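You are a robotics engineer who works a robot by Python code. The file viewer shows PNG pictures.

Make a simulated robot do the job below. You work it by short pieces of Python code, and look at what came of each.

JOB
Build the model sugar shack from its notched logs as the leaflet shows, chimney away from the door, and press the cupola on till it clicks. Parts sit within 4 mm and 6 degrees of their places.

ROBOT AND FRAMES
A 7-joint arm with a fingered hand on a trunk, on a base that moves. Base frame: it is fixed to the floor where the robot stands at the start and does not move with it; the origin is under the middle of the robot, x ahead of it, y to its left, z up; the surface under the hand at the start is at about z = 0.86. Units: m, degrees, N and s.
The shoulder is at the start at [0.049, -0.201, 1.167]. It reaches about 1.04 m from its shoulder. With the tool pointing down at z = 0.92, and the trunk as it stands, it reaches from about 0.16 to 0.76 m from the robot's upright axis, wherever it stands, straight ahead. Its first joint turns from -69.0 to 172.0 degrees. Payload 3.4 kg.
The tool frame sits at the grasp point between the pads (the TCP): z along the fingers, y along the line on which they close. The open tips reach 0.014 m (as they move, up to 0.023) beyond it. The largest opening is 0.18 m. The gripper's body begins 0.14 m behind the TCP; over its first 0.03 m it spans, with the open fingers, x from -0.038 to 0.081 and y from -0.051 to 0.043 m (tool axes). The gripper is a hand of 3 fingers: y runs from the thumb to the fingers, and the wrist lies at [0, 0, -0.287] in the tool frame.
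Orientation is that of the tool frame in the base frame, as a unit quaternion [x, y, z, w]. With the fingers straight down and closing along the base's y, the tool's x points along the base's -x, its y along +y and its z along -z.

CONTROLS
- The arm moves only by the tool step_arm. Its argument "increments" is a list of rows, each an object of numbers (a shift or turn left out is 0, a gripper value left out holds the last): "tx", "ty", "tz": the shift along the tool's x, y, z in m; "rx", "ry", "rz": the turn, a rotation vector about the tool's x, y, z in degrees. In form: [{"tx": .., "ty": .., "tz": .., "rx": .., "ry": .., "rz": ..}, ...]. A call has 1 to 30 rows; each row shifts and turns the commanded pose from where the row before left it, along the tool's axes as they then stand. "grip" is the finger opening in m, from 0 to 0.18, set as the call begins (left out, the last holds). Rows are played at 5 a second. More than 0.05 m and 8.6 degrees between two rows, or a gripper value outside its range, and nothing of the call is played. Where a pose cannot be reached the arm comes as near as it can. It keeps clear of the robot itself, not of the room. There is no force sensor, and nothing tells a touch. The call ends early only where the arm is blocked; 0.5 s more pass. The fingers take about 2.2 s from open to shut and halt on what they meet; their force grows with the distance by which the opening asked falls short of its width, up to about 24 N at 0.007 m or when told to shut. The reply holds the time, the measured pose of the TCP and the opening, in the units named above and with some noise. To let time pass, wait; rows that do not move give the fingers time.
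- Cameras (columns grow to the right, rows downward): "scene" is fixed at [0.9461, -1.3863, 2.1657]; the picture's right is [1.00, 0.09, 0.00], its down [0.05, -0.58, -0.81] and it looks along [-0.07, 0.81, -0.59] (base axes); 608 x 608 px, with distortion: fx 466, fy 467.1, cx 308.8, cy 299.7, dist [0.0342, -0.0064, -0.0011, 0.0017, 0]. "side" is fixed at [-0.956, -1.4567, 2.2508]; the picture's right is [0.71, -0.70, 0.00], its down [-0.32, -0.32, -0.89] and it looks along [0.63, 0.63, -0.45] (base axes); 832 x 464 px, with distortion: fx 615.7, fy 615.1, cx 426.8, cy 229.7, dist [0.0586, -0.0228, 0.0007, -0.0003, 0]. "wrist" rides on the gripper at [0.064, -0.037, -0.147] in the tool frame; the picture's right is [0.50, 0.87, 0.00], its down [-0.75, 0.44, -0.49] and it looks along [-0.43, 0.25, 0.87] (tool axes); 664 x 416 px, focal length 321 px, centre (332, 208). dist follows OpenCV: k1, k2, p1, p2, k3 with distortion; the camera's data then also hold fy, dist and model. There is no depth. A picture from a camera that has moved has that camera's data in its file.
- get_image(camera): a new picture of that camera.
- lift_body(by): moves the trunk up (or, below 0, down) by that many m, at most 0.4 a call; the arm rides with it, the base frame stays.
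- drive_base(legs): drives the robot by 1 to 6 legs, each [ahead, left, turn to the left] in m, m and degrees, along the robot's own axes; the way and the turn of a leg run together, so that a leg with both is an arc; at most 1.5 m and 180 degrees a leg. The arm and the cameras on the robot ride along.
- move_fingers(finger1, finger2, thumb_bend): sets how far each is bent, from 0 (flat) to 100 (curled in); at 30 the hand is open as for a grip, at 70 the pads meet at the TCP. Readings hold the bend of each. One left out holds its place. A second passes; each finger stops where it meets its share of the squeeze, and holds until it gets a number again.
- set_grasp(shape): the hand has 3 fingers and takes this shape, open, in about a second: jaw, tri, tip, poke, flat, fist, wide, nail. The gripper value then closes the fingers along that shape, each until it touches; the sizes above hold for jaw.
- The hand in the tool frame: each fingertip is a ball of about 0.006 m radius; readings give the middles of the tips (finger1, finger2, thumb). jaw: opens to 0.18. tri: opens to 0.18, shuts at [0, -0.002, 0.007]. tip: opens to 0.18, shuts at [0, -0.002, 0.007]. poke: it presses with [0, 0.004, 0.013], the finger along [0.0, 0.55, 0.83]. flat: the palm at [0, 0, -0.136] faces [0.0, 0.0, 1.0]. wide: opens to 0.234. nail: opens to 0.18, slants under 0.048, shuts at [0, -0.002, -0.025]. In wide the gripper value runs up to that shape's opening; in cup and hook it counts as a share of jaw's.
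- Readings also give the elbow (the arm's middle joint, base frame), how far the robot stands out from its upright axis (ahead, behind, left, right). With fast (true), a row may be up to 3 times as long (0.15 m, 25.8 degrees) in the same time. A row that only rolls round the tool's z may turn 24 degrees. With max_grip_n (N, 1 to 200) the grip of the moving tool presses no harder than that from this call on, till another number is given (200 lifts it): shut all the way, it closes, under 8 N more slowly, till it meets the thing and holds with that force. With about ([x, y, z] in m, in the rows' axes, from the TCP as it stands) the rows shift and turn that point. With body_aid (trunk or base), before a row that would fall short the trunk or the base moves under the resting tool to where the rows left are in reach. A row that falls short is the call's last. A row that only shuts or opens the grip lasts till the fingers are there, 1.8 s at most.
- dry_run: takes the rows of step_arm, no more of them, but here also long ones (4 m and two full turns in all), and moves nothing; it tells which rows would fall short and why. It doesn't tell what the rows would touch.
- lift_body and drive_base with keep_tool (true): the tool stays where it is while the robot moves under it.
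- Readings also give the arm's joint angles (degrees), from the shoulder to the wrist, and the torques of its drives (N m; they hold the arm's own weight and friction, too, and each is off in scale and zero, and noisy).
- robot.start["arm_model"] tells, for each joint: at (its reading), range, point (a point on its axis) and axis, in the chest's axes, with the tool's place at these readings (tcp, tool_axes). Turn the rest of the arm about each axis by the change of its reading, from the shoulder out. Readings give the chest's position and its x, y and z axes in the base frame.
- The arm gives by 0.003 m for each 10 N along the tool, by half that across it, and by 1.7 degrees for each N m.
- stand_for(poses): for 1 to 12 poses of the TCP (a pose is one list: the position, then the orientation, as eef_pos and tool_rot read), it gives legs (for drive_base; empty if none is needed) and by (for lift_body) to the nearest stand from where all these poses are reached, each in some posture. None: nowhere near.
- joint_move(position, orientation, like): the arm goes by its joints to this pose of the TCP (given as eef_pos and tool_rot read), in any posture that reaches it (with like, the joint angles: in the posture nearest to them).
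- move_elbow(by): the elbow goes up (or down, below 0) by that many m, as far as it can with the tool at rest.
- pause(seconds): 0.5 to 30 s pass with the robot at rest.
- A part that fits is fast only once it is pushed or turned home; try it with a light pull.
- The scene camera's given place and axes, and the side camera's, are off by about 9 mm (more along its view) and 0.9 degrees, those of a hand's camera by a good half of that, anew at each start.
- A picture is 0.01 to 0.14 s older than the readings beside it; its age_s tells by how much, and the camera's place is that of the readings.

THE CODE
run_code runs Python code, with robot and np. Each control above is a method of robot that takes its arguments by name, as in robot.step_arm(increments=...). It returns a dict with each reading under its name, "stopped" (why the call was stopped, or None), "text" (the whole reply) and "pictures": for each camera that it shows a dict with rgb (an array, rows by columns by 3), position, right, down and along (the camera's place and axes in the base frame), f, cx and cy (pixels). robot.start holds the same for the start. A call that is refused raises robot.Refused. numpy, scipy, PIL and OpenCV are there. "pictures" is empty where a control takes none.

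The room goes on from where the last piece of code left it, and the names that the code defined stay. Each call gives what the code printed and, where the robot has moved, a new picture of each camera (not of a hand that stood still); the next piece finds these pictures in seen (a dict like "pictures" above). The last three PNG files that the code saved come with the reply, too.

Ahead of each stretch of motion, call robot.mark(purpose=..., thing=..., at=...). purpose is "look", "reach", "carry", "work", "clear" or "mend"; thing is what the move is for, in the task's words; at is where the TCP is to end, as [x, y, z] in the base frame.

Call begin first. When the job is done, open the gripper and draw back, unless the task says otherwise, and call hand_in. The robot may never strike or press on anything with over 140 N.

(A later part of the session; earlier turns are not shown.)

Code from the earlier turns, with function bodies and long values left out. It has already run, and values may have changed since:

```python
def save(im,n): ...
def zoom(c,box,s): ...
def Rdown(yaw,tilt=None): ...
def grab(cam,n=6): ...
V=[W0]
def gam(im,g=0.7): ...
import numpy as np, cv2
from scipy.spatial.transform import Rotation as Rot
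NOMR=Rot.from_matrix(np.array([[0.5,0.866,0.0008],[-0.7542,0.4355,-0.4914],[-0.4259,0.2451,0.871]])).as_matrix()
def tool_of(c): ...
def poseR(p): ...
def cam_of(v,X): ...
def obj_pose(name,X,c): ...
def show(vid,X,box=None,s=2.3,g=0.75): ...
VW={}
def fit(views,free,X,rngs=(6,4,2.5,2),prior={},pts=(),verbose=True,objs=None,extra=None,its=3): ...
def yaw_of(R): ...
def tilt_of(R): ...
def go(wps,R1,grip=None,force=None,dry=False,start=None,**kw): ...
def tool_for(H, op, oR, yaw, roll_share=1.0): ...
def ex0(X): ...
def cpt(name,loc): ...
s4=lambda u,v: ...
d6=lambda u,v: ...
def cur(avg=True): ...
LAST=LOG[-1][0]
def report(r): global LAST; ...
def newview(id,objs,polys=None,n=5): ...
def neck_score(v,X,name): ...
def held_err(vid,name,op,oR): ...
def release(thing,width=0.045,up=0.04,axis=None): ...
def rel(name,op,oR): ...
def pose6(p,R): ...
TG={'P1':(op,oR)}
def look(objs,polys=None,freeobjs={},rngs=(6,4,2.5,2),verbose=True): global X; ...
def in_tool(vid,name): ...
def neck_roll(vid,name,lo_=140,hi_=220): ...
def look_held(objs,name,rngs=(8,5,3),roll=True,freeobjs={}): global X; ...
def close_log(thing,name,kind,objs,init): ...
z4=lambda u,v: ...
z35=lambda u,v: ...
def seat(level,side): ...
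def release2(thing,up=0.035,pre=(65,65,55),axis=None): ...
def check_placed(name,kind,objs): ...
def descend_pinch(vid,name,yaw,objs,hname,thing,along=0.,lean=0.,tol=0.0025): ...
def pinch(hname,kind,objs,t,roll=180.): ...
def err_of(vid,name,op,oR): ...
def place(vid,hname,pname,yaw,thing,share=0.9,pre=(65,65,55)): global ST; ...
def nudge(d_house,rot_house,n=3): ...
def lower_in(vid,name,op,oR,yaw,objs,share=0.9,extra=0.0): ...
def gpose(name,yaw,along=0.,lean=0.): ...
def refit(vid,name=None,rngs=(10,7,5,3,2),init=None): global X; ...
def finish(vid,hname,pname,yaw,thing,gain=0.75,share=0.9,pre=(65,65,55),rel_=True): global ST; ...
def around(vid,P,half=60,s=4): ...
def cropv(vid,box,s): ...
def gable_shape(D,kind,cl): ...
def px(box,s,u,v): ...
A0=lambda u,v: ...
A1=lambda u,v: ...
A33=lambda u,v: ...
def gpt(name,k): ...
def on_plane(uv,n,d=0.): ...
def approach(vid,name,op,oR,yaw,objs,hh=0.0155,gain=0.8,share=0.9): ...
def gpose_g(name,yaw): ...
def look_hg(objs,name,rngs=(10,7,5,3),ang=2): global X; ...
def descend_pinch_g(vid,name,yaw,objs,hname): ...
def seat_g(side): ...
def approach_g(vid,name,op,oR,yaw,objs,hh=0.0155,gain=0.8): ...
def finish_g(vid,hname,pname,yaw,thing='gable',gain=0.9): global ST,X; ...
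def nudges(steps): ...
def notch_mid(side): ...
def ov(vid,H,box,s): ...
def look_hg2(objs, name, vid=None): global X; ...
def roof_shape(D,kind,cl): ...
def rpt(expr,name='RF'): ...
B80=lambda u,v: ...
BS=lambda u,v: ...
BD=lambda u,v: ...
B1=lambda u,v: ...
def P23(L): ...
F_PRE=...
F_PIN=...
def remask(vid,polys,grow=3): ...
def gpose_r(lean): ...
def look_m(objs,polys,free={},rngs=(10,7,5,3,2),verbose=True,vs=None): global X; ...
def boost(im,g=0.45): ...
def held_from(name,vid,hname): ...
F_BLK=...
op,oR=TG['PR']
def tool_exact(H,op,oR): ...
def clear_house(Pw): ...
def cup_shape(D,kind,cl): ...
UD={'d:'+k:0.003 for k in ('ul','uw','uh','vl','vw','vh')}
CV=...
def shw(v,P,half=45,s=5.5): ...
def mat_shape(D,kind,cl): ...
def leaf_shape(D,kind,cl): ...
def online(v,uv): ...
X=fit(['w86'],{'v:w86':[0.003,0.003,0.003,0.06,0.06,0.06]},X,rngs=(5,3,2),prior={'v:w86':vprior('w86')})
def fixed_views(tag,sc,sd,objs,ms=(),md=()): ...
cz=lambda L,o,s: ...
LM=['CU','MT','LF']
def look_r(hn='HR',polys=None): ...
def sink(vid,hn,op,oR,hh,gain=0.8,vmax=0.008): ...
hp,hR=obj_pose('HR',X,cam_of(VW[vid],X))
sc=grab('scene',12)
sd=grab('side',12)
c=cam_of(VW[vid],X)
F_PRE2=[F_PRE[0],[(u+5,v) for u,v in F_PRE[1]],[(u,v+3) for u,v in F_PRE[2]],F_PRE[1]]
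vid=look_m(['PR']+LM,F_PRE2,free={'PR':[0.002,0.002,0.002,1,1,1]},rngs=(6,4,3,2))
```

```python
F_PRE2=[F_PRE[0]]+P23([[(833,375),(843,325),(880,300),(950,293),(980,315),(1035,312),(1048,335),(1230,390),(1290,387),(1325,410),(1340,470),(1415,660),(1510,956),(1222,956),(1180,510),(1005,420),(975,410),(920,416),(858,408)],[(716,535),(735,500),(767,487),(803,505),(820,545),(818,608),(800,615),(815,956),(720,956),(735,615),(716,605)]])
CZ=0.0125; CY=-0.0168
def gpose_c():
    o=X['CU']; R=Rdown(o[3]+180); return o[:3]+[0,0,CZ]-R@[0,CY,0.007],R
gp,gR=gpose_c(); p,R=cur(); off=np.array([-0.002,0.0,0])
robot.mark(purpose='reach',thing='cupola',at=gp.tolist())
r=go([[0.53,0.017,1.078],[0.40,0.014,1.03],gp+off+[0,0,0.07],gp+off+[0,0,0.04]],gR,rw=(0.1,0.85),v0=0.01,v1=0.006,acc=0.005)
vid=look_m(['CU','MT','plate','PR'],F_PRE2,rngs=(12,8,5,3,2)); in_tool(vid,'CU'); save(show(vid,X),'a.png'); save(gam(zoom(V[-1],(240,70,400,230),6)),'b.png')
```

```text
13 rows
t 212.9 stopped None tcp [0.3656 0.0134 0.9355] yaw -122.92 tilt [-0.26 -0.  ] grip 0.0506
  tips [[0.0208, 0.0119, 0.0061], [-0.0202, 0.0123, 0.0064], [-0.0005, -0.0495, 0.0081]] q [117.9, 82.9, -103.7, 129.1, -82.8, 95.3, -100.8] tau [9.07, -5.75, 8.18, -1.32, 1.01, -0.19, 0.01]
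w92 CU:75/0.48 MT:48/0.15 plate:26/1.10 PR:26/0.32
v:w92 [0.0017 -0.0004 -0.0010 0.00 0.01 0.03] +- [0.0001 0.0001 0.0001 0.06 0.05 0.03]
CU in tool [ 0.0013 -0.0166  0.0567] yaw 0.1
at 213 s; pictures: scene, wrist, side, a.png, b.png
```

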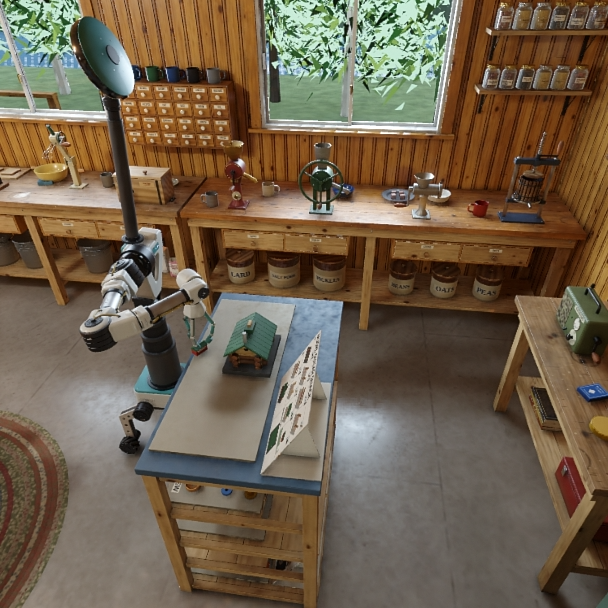

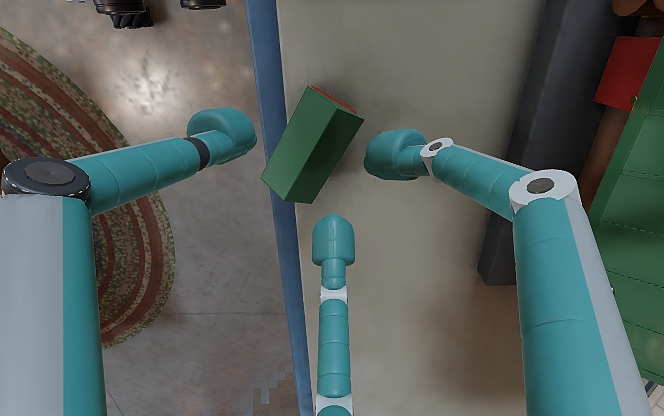

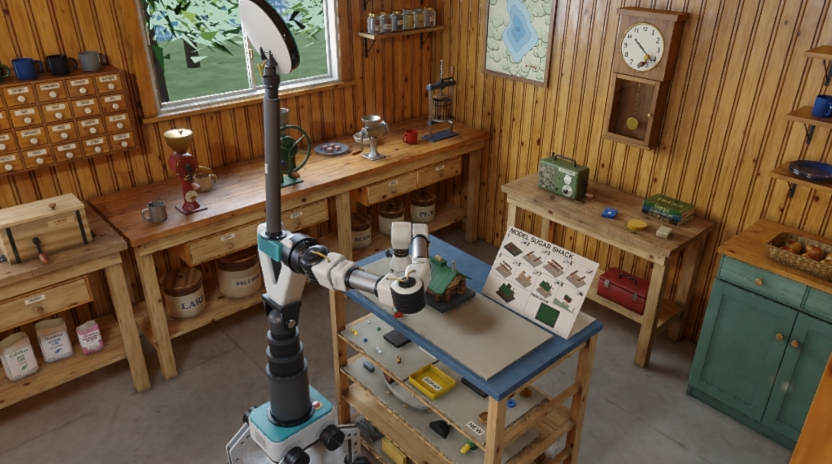

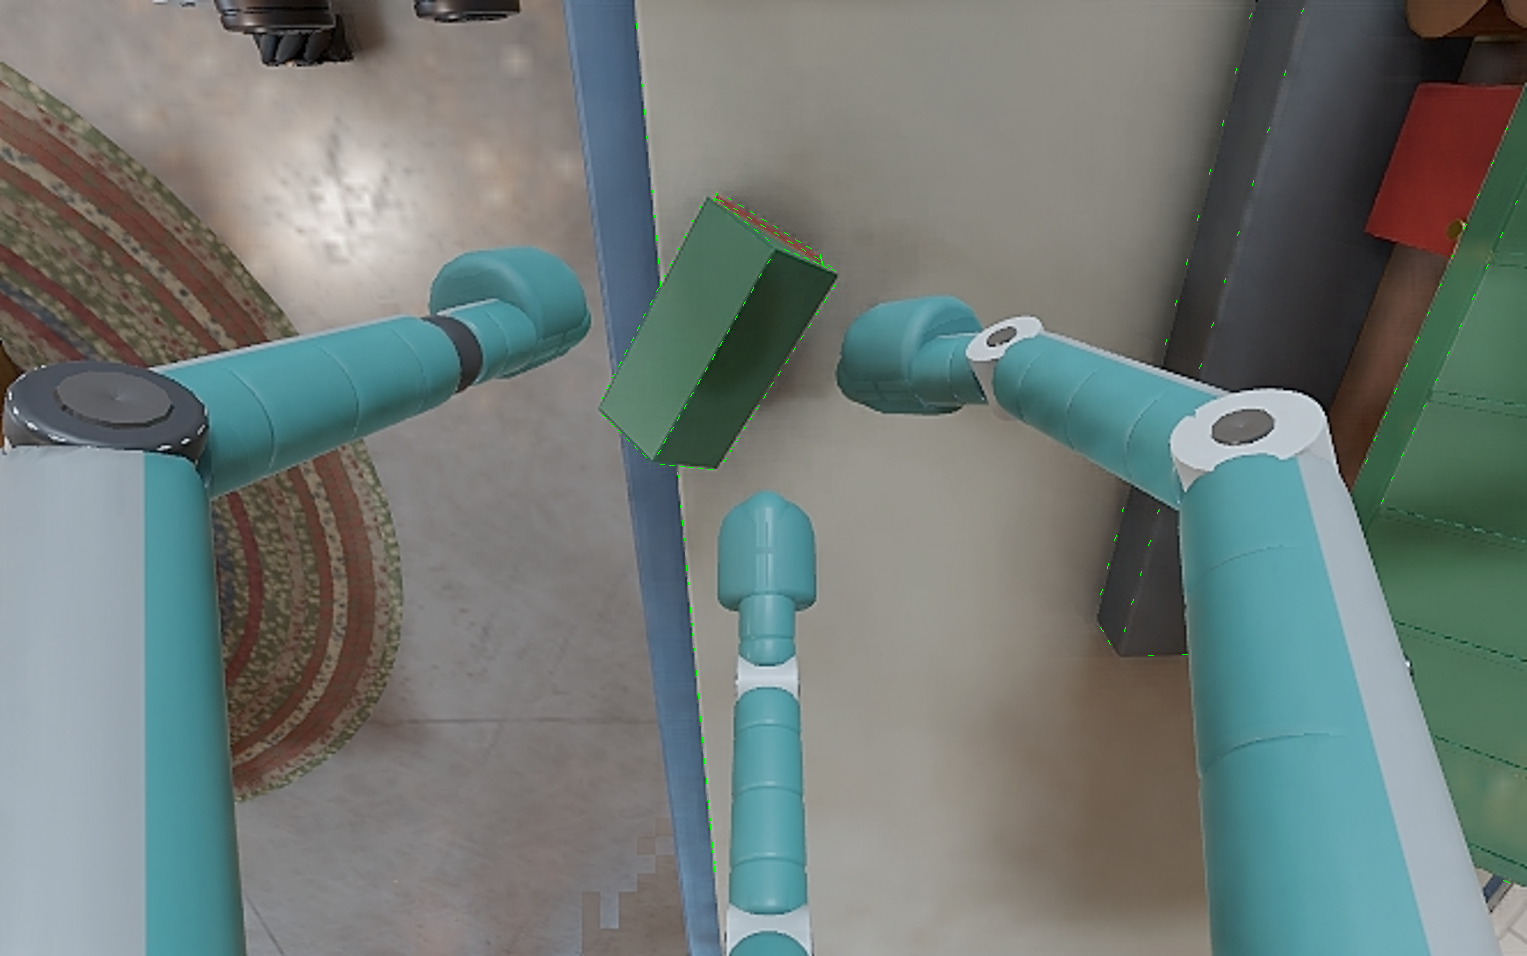

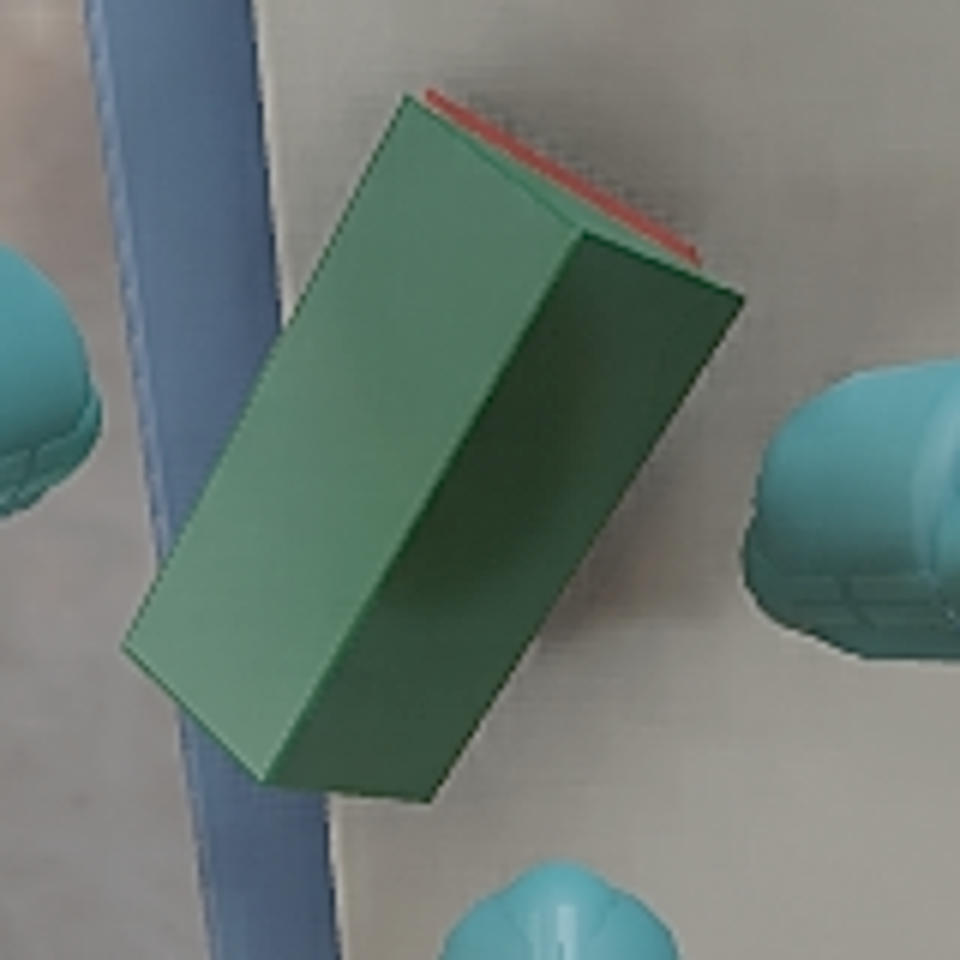

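```python
X=fit(CV+[vid],dict({k:0.0005 for k in UD},CU=[0.002,0.002,0.0002,2,0,0],**{'v:'+vid:[0.003,0.003,0.003,0.06,0.06,0.06]}),X,rngs=(2,1.5),objs=['CU','MT','PR'],verbose=False,prior={'CU':np.r_[X['CU'][:2],0.8768,X['CU'][3:]]})
print({k:round(float(X[k][0]),4) for k in UD},X['CU']); in_tool(vid,'CU')
cp,cRr=cam_of(VW[vid],X)['tool']; gp,gR=gpose_c(); ax=-gR[:,2]; h=(cp-gp)@ax; print(gp-cp)
robot.mark(purpose='reach',thing='cupola',at=gp.tolist())
r=go([gp+ax*h*0.7,gp+ax*h*0.3,gp],gR,force=24,start=(cp,cRr),rw=(0,0.4),vmax=0.01,v0=0.005,v1=0.003,acc=0.002)
vid=look_m(['CU','MT','plate','PR'],F_PRE2,free={'CU':[0.001,0.001,0,1,0,0]},rngs=(10,7,5,3,2)); t=in_tool(vid,'CU')
if abs(t[1]-CY)<0.0018 and abs(t[0])<0.004 and abs(t[2]-0.007-CZ)<0.003:
    r=robot.move_fingers(finger1=71,finger2=71,thumb_bend=60); report(r); print(r['bend'])
    held_from('CU',vid,'HC')
    vid=look_m(['HC','MT','plate','PR'],F_BLK,free={'HC':[0.002,0.002,0.002,2,2,2]},rngs=(6,4,3,2))
save(show(vid,X),'a.png'); save(gam(zoom(V[-1],(220,80,400,260),5.5)),'b.png')
```

```text
{'d:ul': 0.0282, 'd:uw': 0.0157, 'd:uh': 0.0265, 'd:vl': 0.0312, 'd:vw': 0.0181, 'd:vh': 0.0129} [3.53473820e-01 2.21630285e-02 8.77568942e-01 5.69388384e+01
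 0.00000000e+00 0.00000000e+00]
CU in tool [ 0.0015 -0.0167  0.0567] yaw 0.2
[ 0.00089015  0.00088662 -0.03727605]
6 rows
t 214.5 stopped None tcp [0.3664 0.0154 0.8971] yaw -122.86 tilt [ 0.24 -0.23] grip 0.0506
  tips [[0.0208, 0.0119, 0.0061], [-0.0202, 0.0123, 0.0064], [-0.0005, -0.0495, 0.0081]] q [113.5, 83.8, -105.6, 129.8, -87.3, 90.2, -101.3] tau [8.94, -3.73, 8.49, -0.16, 1.05, -0.23, 0.02]
w93 CU:86/0.53 MT:42/0.16 plate:18/1.32 PR:9/0.43
v:w93 [0.0019 -0.0017 -0.0007 0.01 0.02 0.04] +- [0.0001 0.0006 0.0001 0.06 0.06 0.03]
CU [0.3529 0.0217 0.8776 57.07 0.00 0.00] +- [0.0001 0.0006 0.0000 0.21 0.00 0.00]
CU in tool [-0.0014 -0.0172  0.0189] yaw 0.1
t 215.8 stopped None tcp [0.3661 0.0157 0.898 ] yaw -122.90 tilt [ 0.42 -0.25] grip 0.0242
  tips [[0.005, 0.0034, 0.0067], [-0.005, 0.0034, 0.0065], [0.0004, -0.0352, 0.0089]] q [113.5, 83.7, -105.6, 129.8, -87.2, 90.2, -101.2] tau [8.17, -4.6, 7.52, 0.37, 1.26, -0.12, 0.13]
[70.0, 70.0, 59.0]
[-1.42403192e-03 -1.71756661e-02  1.89369682e-02  1.01328472e-01
 -3.22818902e-01 -1.79964669e+02]
w94 HC:72/0.17 MT:40/0.16 plate:18/1.24 PR:21/0.25
v:w94 [0.0030 -0.0012 -0.0009 -0.01 0.00 0.03] +- [0.0001 0.0007 0.0001 0.06 0.06 0.04]
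HC [-0.0022 -0.0157 0.0214 -0.14 -0.68 -180.40] +- [0.0002 0.0002 0.0003 0.20 0.25 0.41]
at 216 s; pictures: scene, wrist, side, a.png, b.png
```

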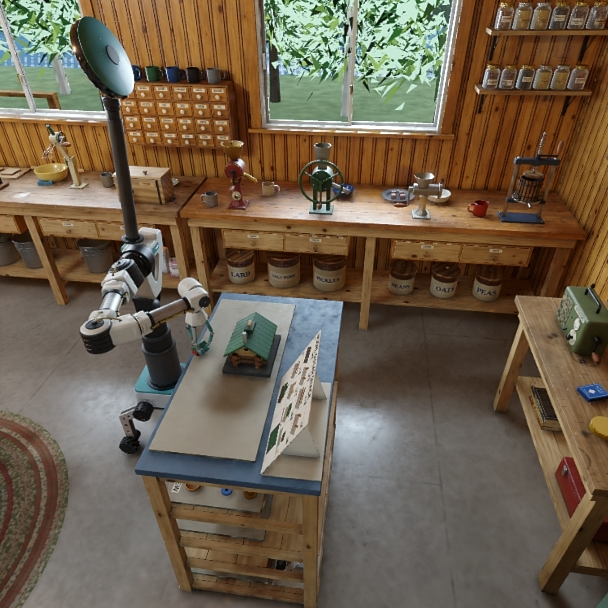

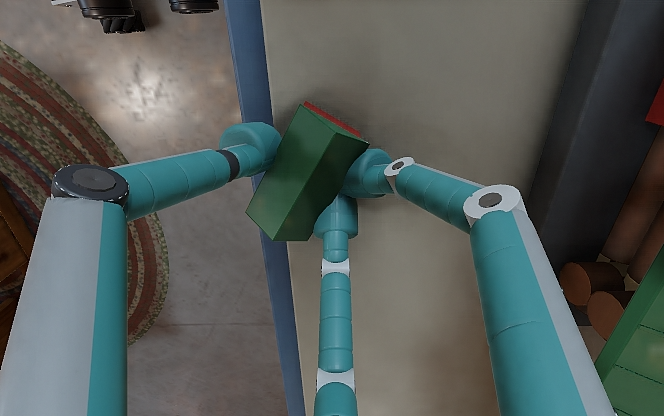

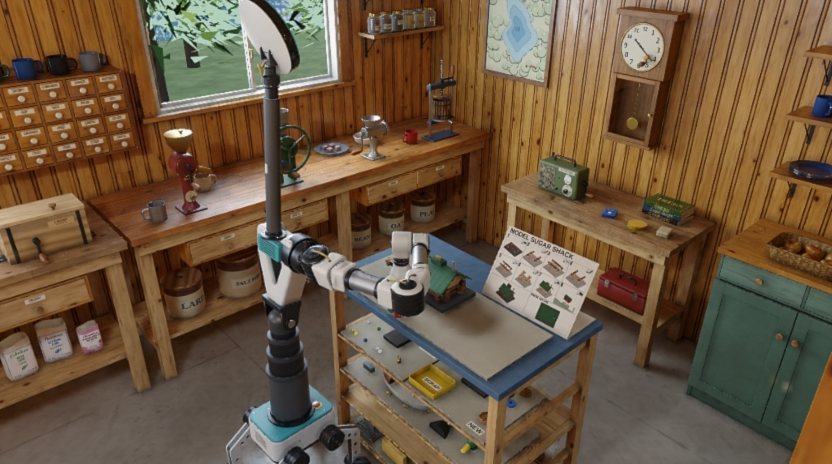

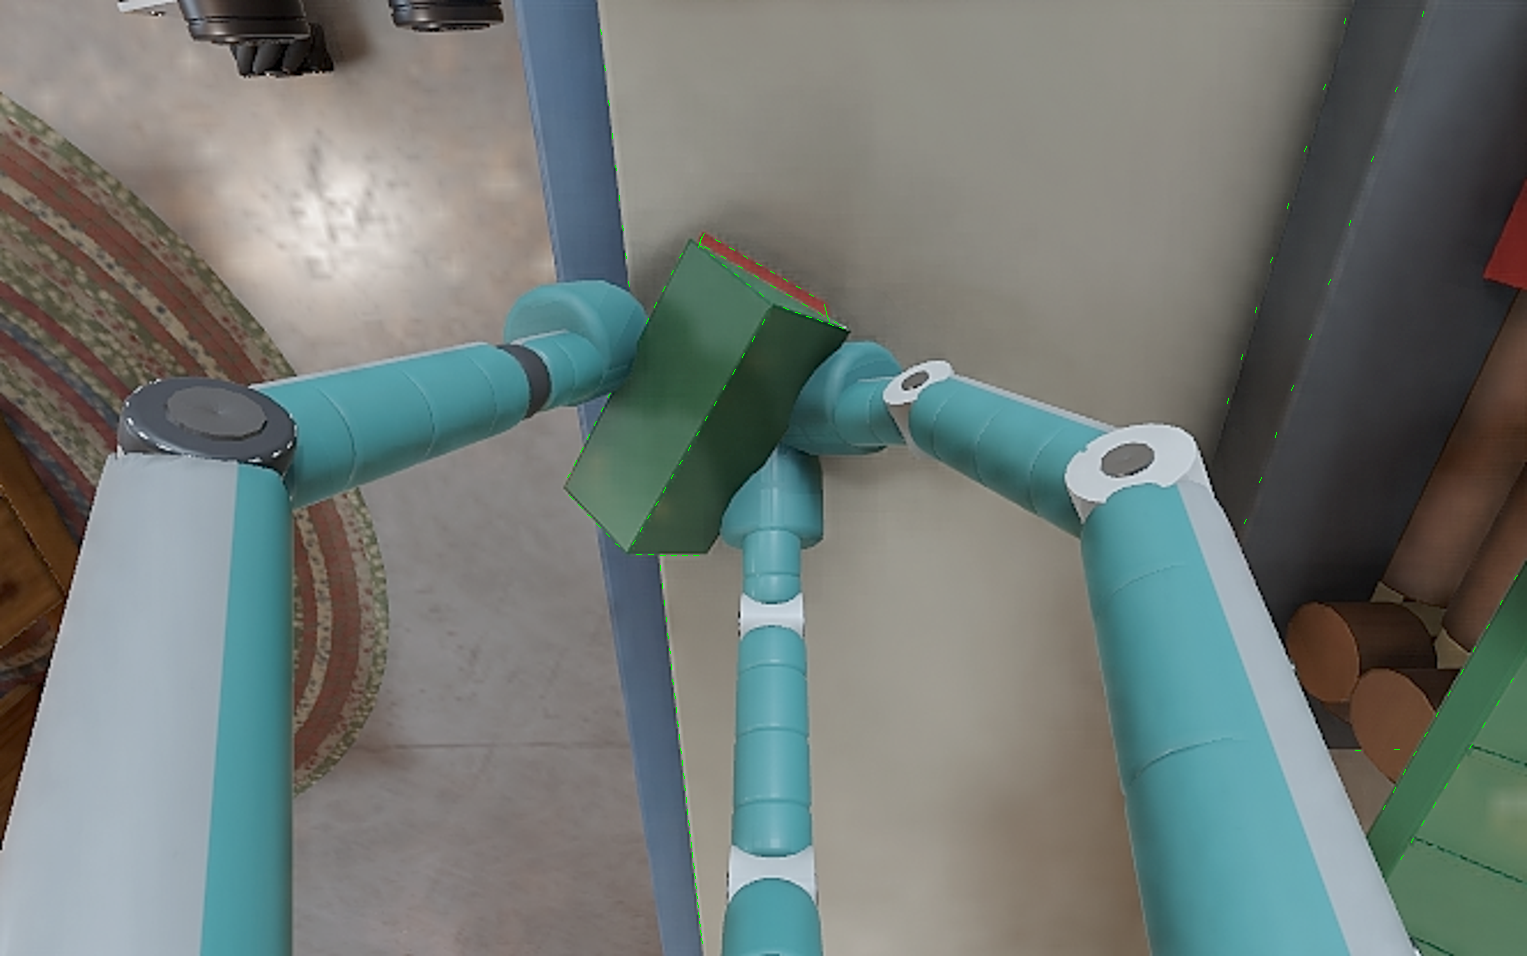

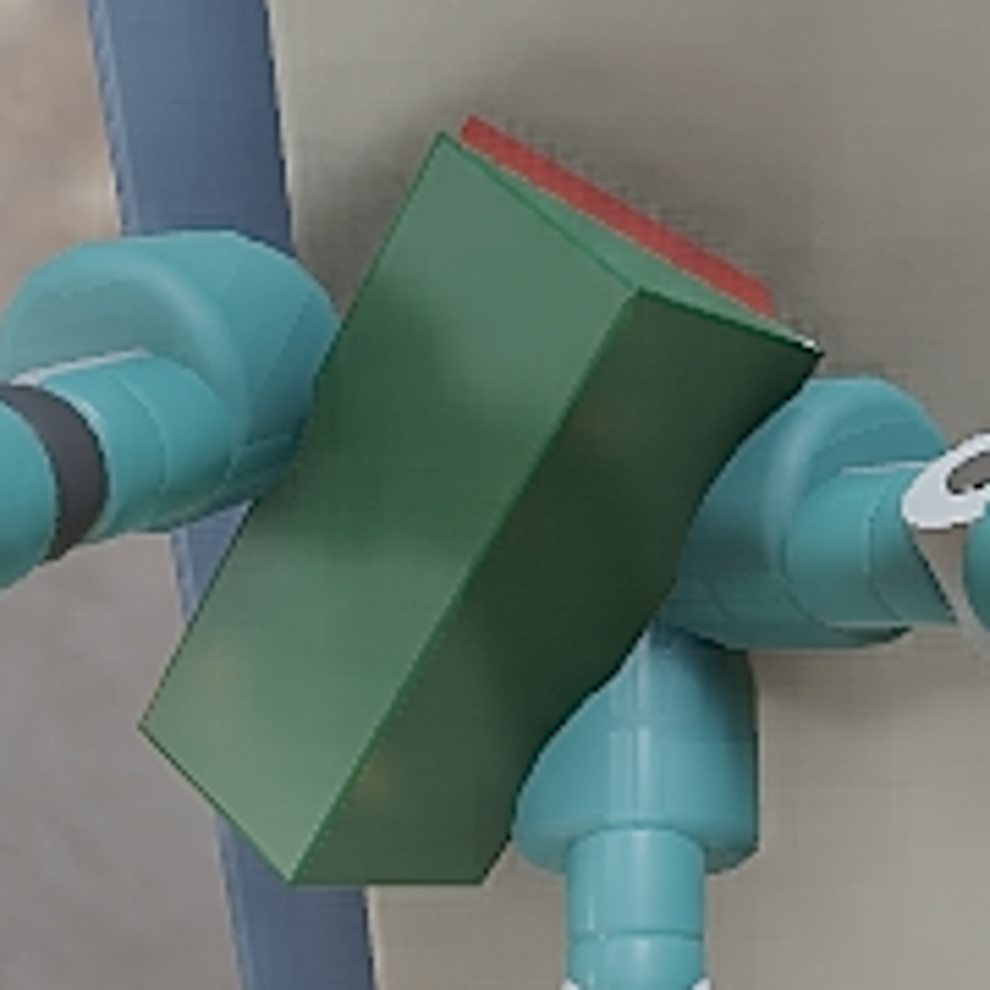

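```python
def cup_target():
    Rr=poseR(X['PR']); return X['PR'][:3]+Rr@[0,0,X['d:bh'][0]],Rr
TG['PC']=cup_target(); op,oR=TG['PC']; tp,tR=tool_for(X['HC'],op,oR,268,1.0); p,R=cur(); print(p,tp,yaw_of(tR),tilt_of(tR))
robot.mark(purpose='carry',thing='cupola',at=tp.tolist())
off=np.array([-0.002,-0.001,0])
r=go([p+[0,0,0.06],[0.42,0.017,1.06],[0.53,0.02,1.112],tp+off+[0,0,0.055],tp+off+[0,0,0.026]],tR,rw=(0.15,0.8),v0=0.004,v1=0.004,acc=0.005)
F_CUP=P23([[(500,320),(520,290),(600,275),(635,295),(650,330),(635,372),(600,400),(545,415),(297,508),(295,956),(0,956),(100,455),(118,410),(150,380),(235,378),(265,385),(490,340)]])+F_PIN[1:]
def look_c(free={},rngs=(8,5,3,2),verbose=True):
    return look_m(['HC','PR']+LM,F_CUP,free=dict({'HC':[0.001,0.001,0.001,1,1,1]},**free),rngs=rngs,verbose=verbose)
vid=look_c(rngs=(12,8,5,3,2)); held_err(vid,'HC',op,oR); save(show(vid,X),'a.png'); save(gam(zoom(V[-1],(220,60,400,260),5)),'b.png')
```

```text
[0.36612676 0.0157498  0.89797422] [0.59163496 0.02433625 1.05405224] -91.41692170748604 [0.48 0.37]
16 rows
t 219.6 stopped None tcp [0.5902 0.0218 1.0814] yaw -91.55 tilt [0.15 0.06] grip 0.0242
  tips [[0.005, 0.0034, 0.0067], [-0.0041, 0.0029, 0.0072], [-0.0002, -0.0358, 0.0087]] q [122.6, 52.6, -100.3, 80.7, -75.7, 103.9, -150.0] tau [19.54, -4.87, 9.82, -1.78, 1.19, -0.12, 0.1]
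w95 HC:68/0.38 PR:169/0.15 CU:3/2.27 MT:140/0.04 LF:100/0.09
v:w95 [0.0019 0.0014 0.0001 0.00 0.11 -0.00] +- [0.0001 0.0001 0.0001 0.02 0.02 0.02]
HC [-0.0018 -0.0159 0.0218 -0.86 -0.23 -182.53] +- [0.0002 0.0003 0.0004 0.22 0.28 0.41]
off (house along, across, up) mm [-1.2 -0.8 27.2] rot (own x,y,z) deg [2.3 0.1 0.6]
at 220 s; pictures: scene, wrist, side, a.png, b.png
```

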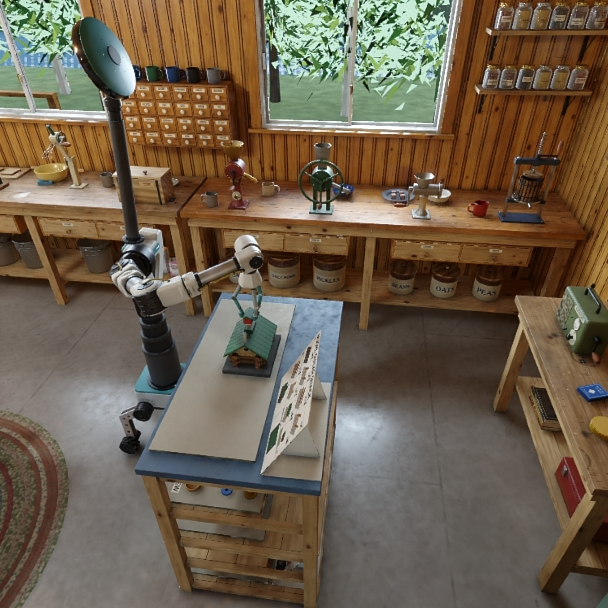

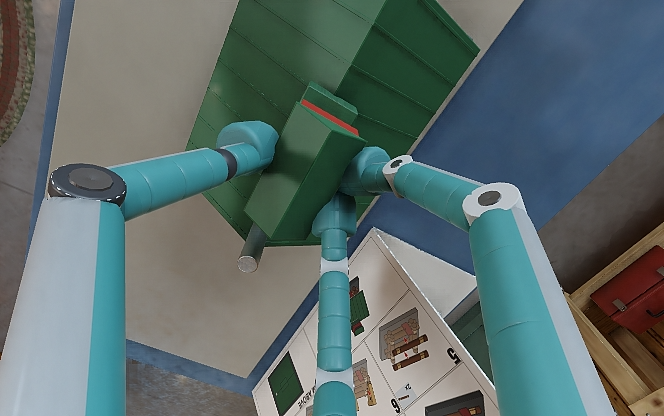

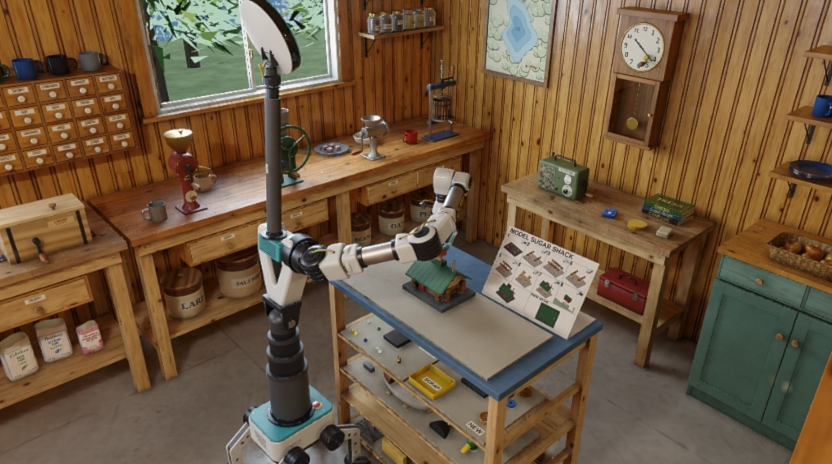

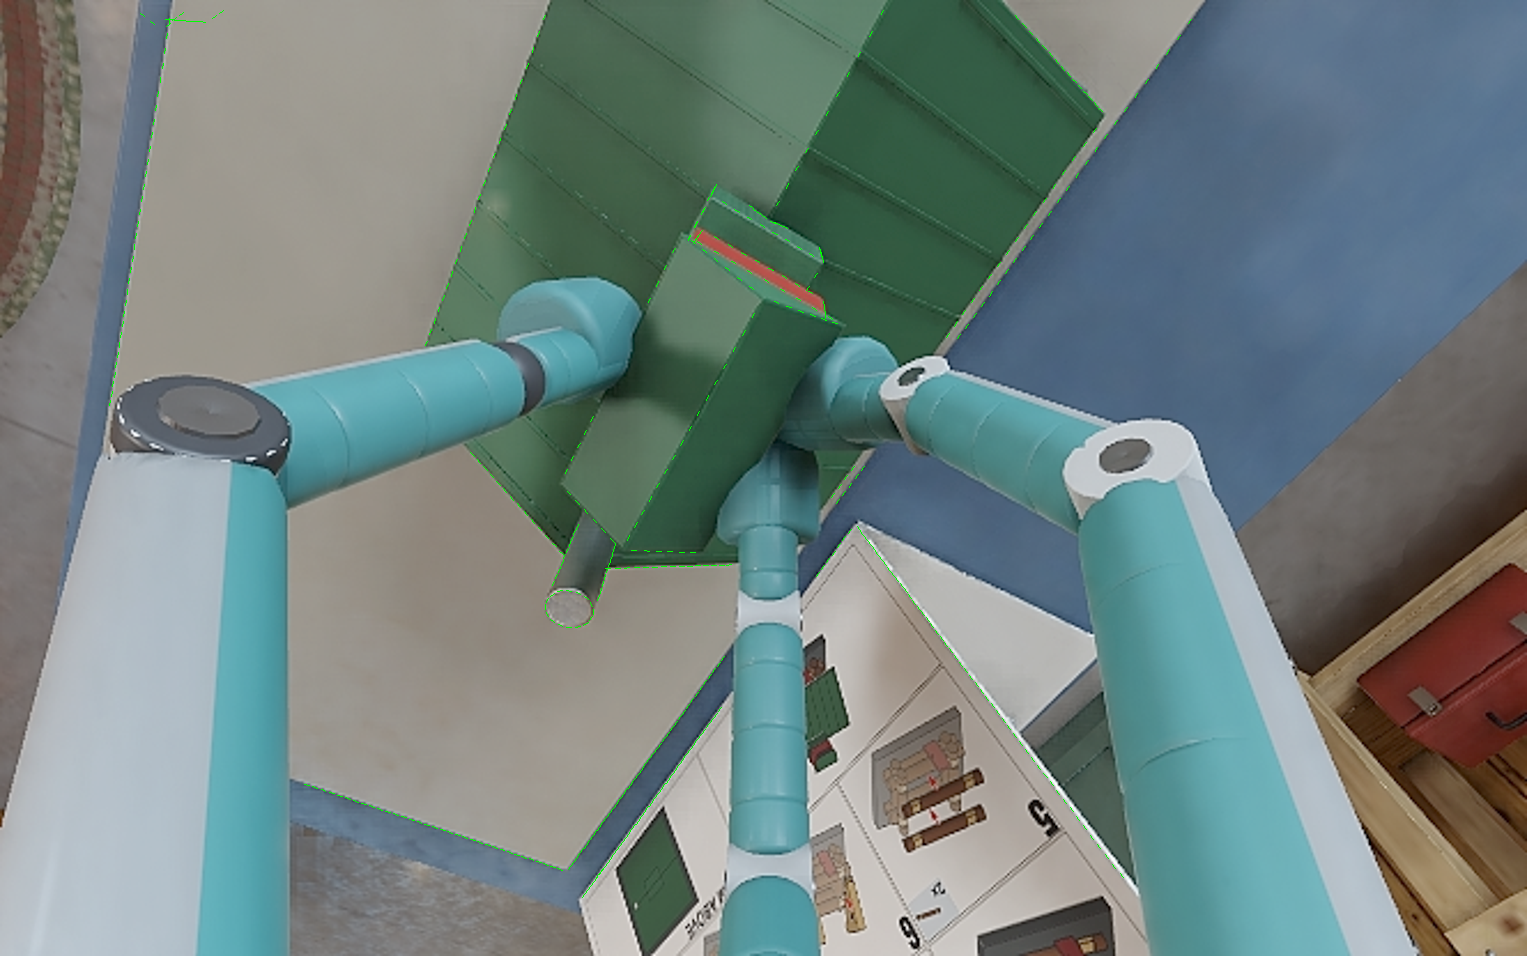

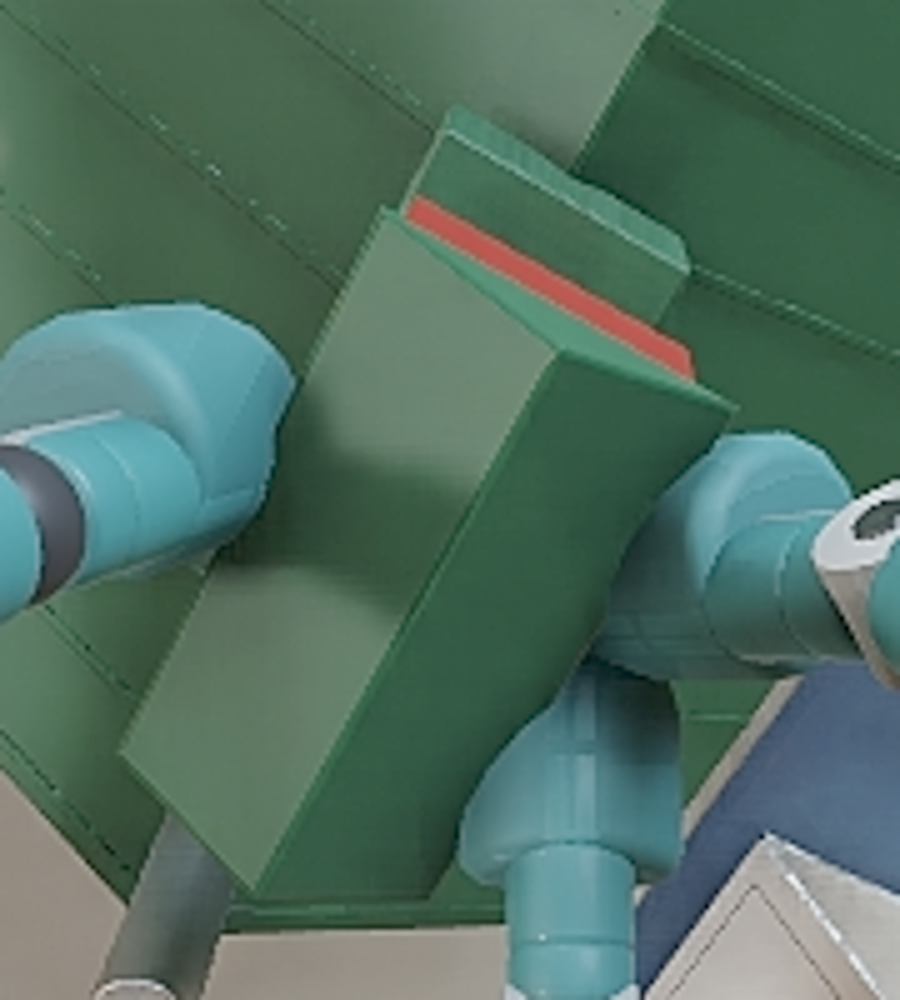

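```python
import inspect
LM=['MT','LF']
vid=look_c()
op,oR=TG['PC']
print(vid); held_err(vid,'HC',op,oR); print(X['HC'])
save(show(vid,X,(150,100,550,400),2.5),'a.png')
```

```text
w96 HC:71/0.25 PR:171/0.15 MT:140/0.04 LF:100/0.09
v:w96 [0.0019 0.0014 0.0001 0.00 0.10 -0.00] +- [0.0001 0.0001 0.0001 0.02 0.02 0.02]
HC [-0.0018 -0.0156 0.0217 -0.98 -0.15 -183.13] +- [0.0002 0.0002 0.0004 0.19 0.27 0.38]
w96
off (house along, across, up) mm [-1.1 -1.1 27.3] rot (own x,y,z) deg [3.  0.2 0.7]
[-1.77645631e-03 -1.55601559e-02  2.16895413e-02 -9.75374040e-01
 -1.46221301e-01 -1.83131676e+02]
at 220 s; pictures: a.png
```

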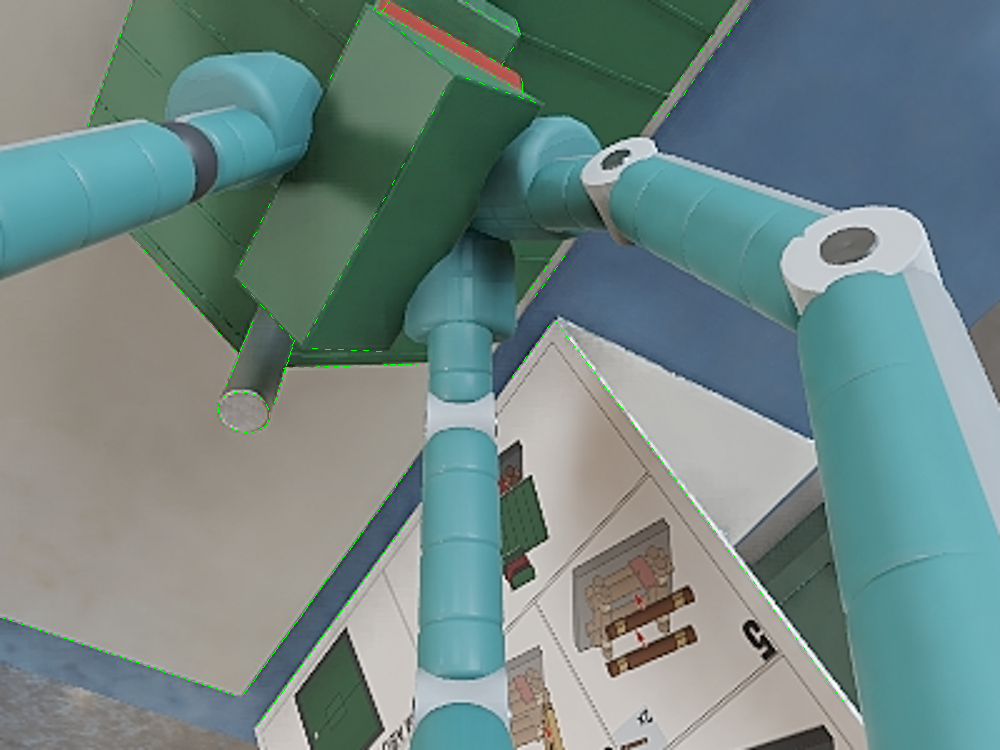

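```python
H=X['HC'].copy(); H[5]=-182.8
op,oR=TG['PC']
cp,cR=cam_of(VW[vid],X)['tool']
tp,tR=tool_for(H,op+oR@[0,0,0.0145],oR,-91.5,1.0)
print(cp,tp,np.round(Rot.from_matrix(cR.T@tR).as_rotvec(degrees=True),2))
robot.mark(purpose='carry',thing='cupola',at=(tp-[0,0,0.0145]).tolist())
r=go([tp],tR,start=(cp,cR),vmax=0.005,v0=0.003,v1=0.002,acc=0.0015)
vid=look_c(); held_err(vid,'HC',op,oR)
save(show(vid,X,(150,50,550,350),2.5),'a.png')
```

```text
[0.59252448 0.02283461 1.08165192] [0.59242318 0.02390328 1.06810372] [ 2.61 -0.23  0.71]
4 rows
Traceback (most recent call last):
  File "code138", line 7, in <module>
    r=go([tp],tR,start=(cp,cR),vmax=0.005,v0=0.003,v1=0.002,acc=0.0015)
  File "code21", line 48, in go
    print(len(rows),'rows'); report(r); return r
                             ~~~~~~^^^
  File "code34", line 9, in report
    LAST=r; p,R=cur(); LOG.append((r,p,R))
                ~~~^^
  File "code34", line 3, in cur
    p,R=tool_of(robot.get_image(camera='wrist')['pictures']['wrist'])
        ~~~~~~~^^^^^^^^^^^^^^^^^^^^^^^^^^^^^^^^^^^^^^^^^^^^^^^^^^^^^^
TypeError: 'numpy.ndarray' object is not callable
at 221 s; pictures: scene, wrist, side
```

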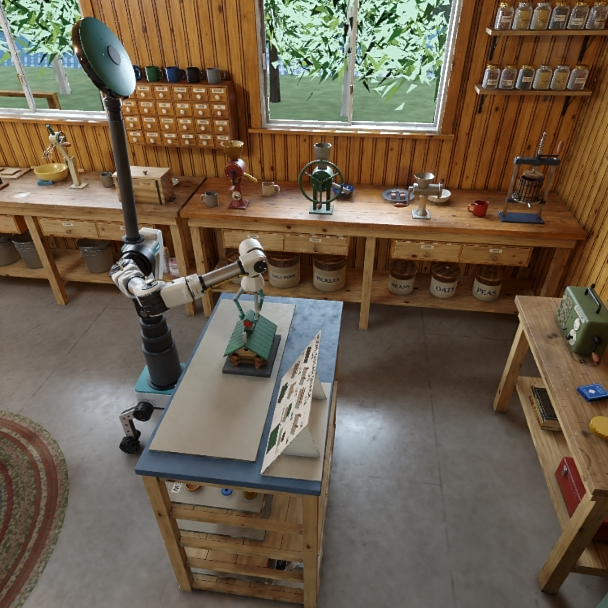

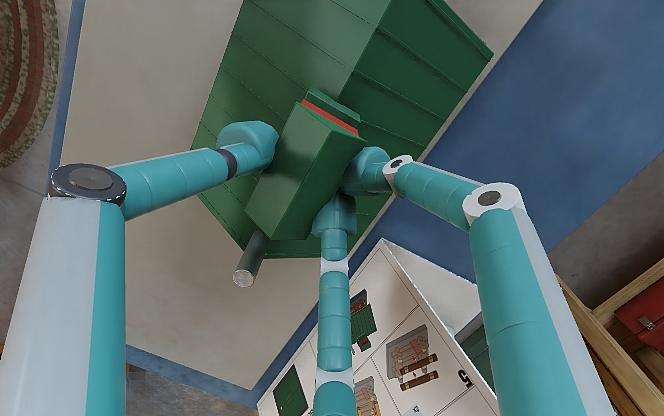

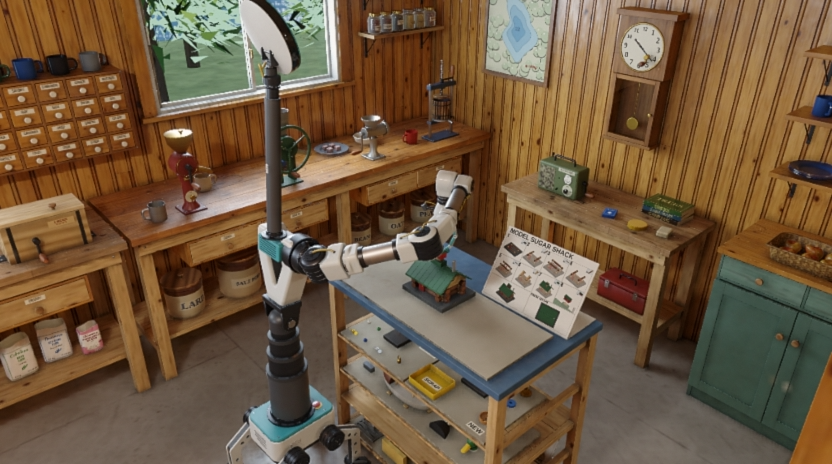

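```python
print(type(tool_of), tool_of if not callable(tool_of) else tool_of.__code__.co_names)
import dis
if callable(tool_of): dis.dis(tool_of)
# who uses the names I just set
import types
for n,f in list(globals().items()):
    if isinstance(f,types.FunctionType):
        def names(c):
            s=set(c.co_names)
            for k in c.co_consts:
                if isinstance(k,types.CodeType): s|=names(k)
            return s
        u=names(f.__code__)&{'cR','tp','tR','H','cp','op','oR','vid','r','f','L','k','l','i','n'}
        if u: print(n,u)
```

```text
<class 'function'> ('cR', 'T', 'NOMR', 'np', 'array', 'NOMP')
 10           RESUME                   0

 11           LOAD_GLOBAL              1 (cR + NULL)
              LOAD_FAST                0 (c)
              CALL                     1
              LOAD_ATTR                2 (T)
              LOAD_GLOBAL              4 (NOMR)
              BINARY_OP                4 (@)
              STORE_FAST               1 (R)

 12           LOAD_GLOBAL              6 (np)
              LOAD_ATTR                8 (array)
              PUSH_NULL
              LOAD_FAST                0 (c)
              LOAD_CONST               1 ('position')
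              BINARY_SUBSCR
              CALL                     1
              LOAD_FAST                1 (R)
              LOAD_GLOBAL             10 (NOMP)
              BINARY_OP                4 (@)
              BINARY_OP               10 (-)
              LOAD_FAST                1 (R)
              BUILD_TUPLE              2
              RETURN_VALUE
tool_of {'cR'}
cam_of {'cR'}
at 221 s; pictures: none, as the robot has not moved
```

```python
def cR(c):
    M=np.array([c['right'],c['down'],c['along']],float); U,S,Vt=np.linalg.svd(M); return U@Vt
print(NOMR)
print(cam_of(VW['w96'],X)['tool'])
held_err('w96','HC',op,oR)
report(LAST)
vid=look_c(); held_err(vid,'HC',op,oR)
save(show(vid,X,(150,50,550,350),2.5),'a.png')
```

```text
[[ 4.99879545e-01  8.66094644e-01  7.12512630e-04]
 [-7.54142278e-01  4.35668805e-01 -4.91387950e-01]
 [-4.25898891e-01  2.45097449e-01  8.70940512e-01]]
(array([0.59252448, 0.02283461, 1.08165192]), array([[ 0.02702928,  0.99963038, -0.00291779],
       [ 0.99963138, -0.02702162,  0.00263496],
       [ 0.00255514, -0.00298794, -0.99999227]]))
off (house along, across, up) mm [-1.1 -1.1 27.3] rot (own x,y,z) deg [3.  0.2 0.7]
t 220.7 stopped None tcp [0.5907 0.0236 1.0673] yaw -92.16 tilt [0.15 2.9 ] grip 0.0242
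  tips [[0.005, 0.0034, 0.0067], [-0.0041, 0.0029, 0.0072], [-0.0002, -0.0358, 0.0087]] q [120.9, 51.4, -100.9, 78.7, -75.1, 104.5, -150.2] tau [20.02, -4.28, 9.49, -1.38, 1.07, -0.16, 0.1]
w97 HC:67/0.19 PR:172/0.11 MT:145/0.04 LF:95/0.09
v:w97 [0.0031 -0.0007 -0.0001 0.01 0.02 0.05] +- [0.0001 0.0001 0.0001 0.02 0.02 0.02]
HC [-0.0017 -0.0154 0.0217 -0.97 -0.06 -183.34] +- [0.0002 0.0002 0.0003 0.21 0.27 0.38]
off (house along, across, up) mm [-0.3 -0.6 14.6] rot (own x,y,z) deg [0.4 0.2 0.1]
at 221 s; pictures: a.png
```

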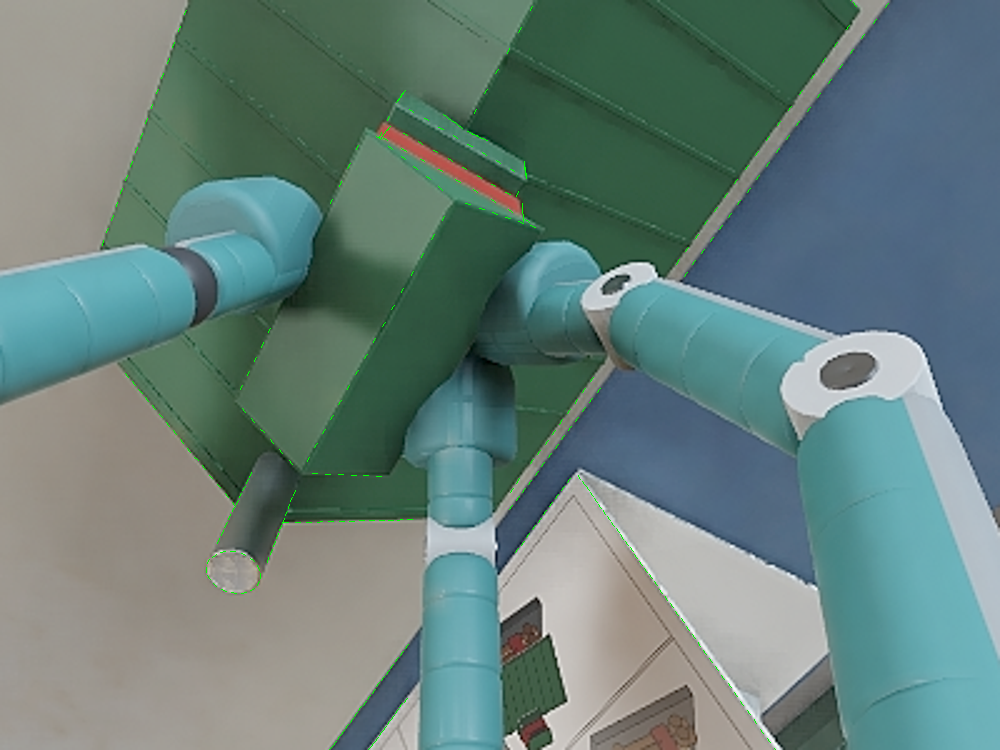

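```python
r=sink(vid,'HC',op,oR,0.005,gain=0.8,vmax=0.004)
vid=look_c(free={'PR':[0.001,0.001,0.0005,0.5,0.3,0.3]}); op,oR=cup_target(); held_err(vid,'HC',op,oR)
save(show(vid,X,(220,50,460,230),4),'a.png')
```

```text
3 rows
t 222.0 stopped None tcp [0.591  0.0226 1.058 ] yaw -92.17 tilt [0.21 2.89] grip 0.0243
  tips [[0.005, 0.0034, 0.0067], [-0.0041, 0.0029, 0.0072], [-0.0002, -0.0358, 0.0087]] q [120.2, 51.9, -100.9, 79.6, -75.5, 103.6, -149.9] tau [20.08, -4.0, 9.38, -0.68, 1.34, 0.31, 0.06]
w98 HC:67/0.20 PR:172/0.12 MT:143/0.05 LF:94/0.09
v:w98 [0.0024 0.0006 -0.0001 -0.04 -0.01 0.03] +- [0.0003 0.0002 0.0002 0.03 0.05 0.02]
HC [-0.0017 -0.0154 0.0216 -0.89 0.02 -183.33] +- [0.0002 0.0002 0.0003 0.20 0.27 0.39]
PR [0.5757 0.0226 1.0193 -91.28 -0.14 0.07] +- [0.0002 0.0003 0.0002 0.06 0.08 0.07]
off (house along, across, up) mm [-0.4 -0.5  4.2] rot (own x,y,z) deg [0.4 0.3 0. ]
at 222 s; pictures: scene, wrist, side, a.png
```

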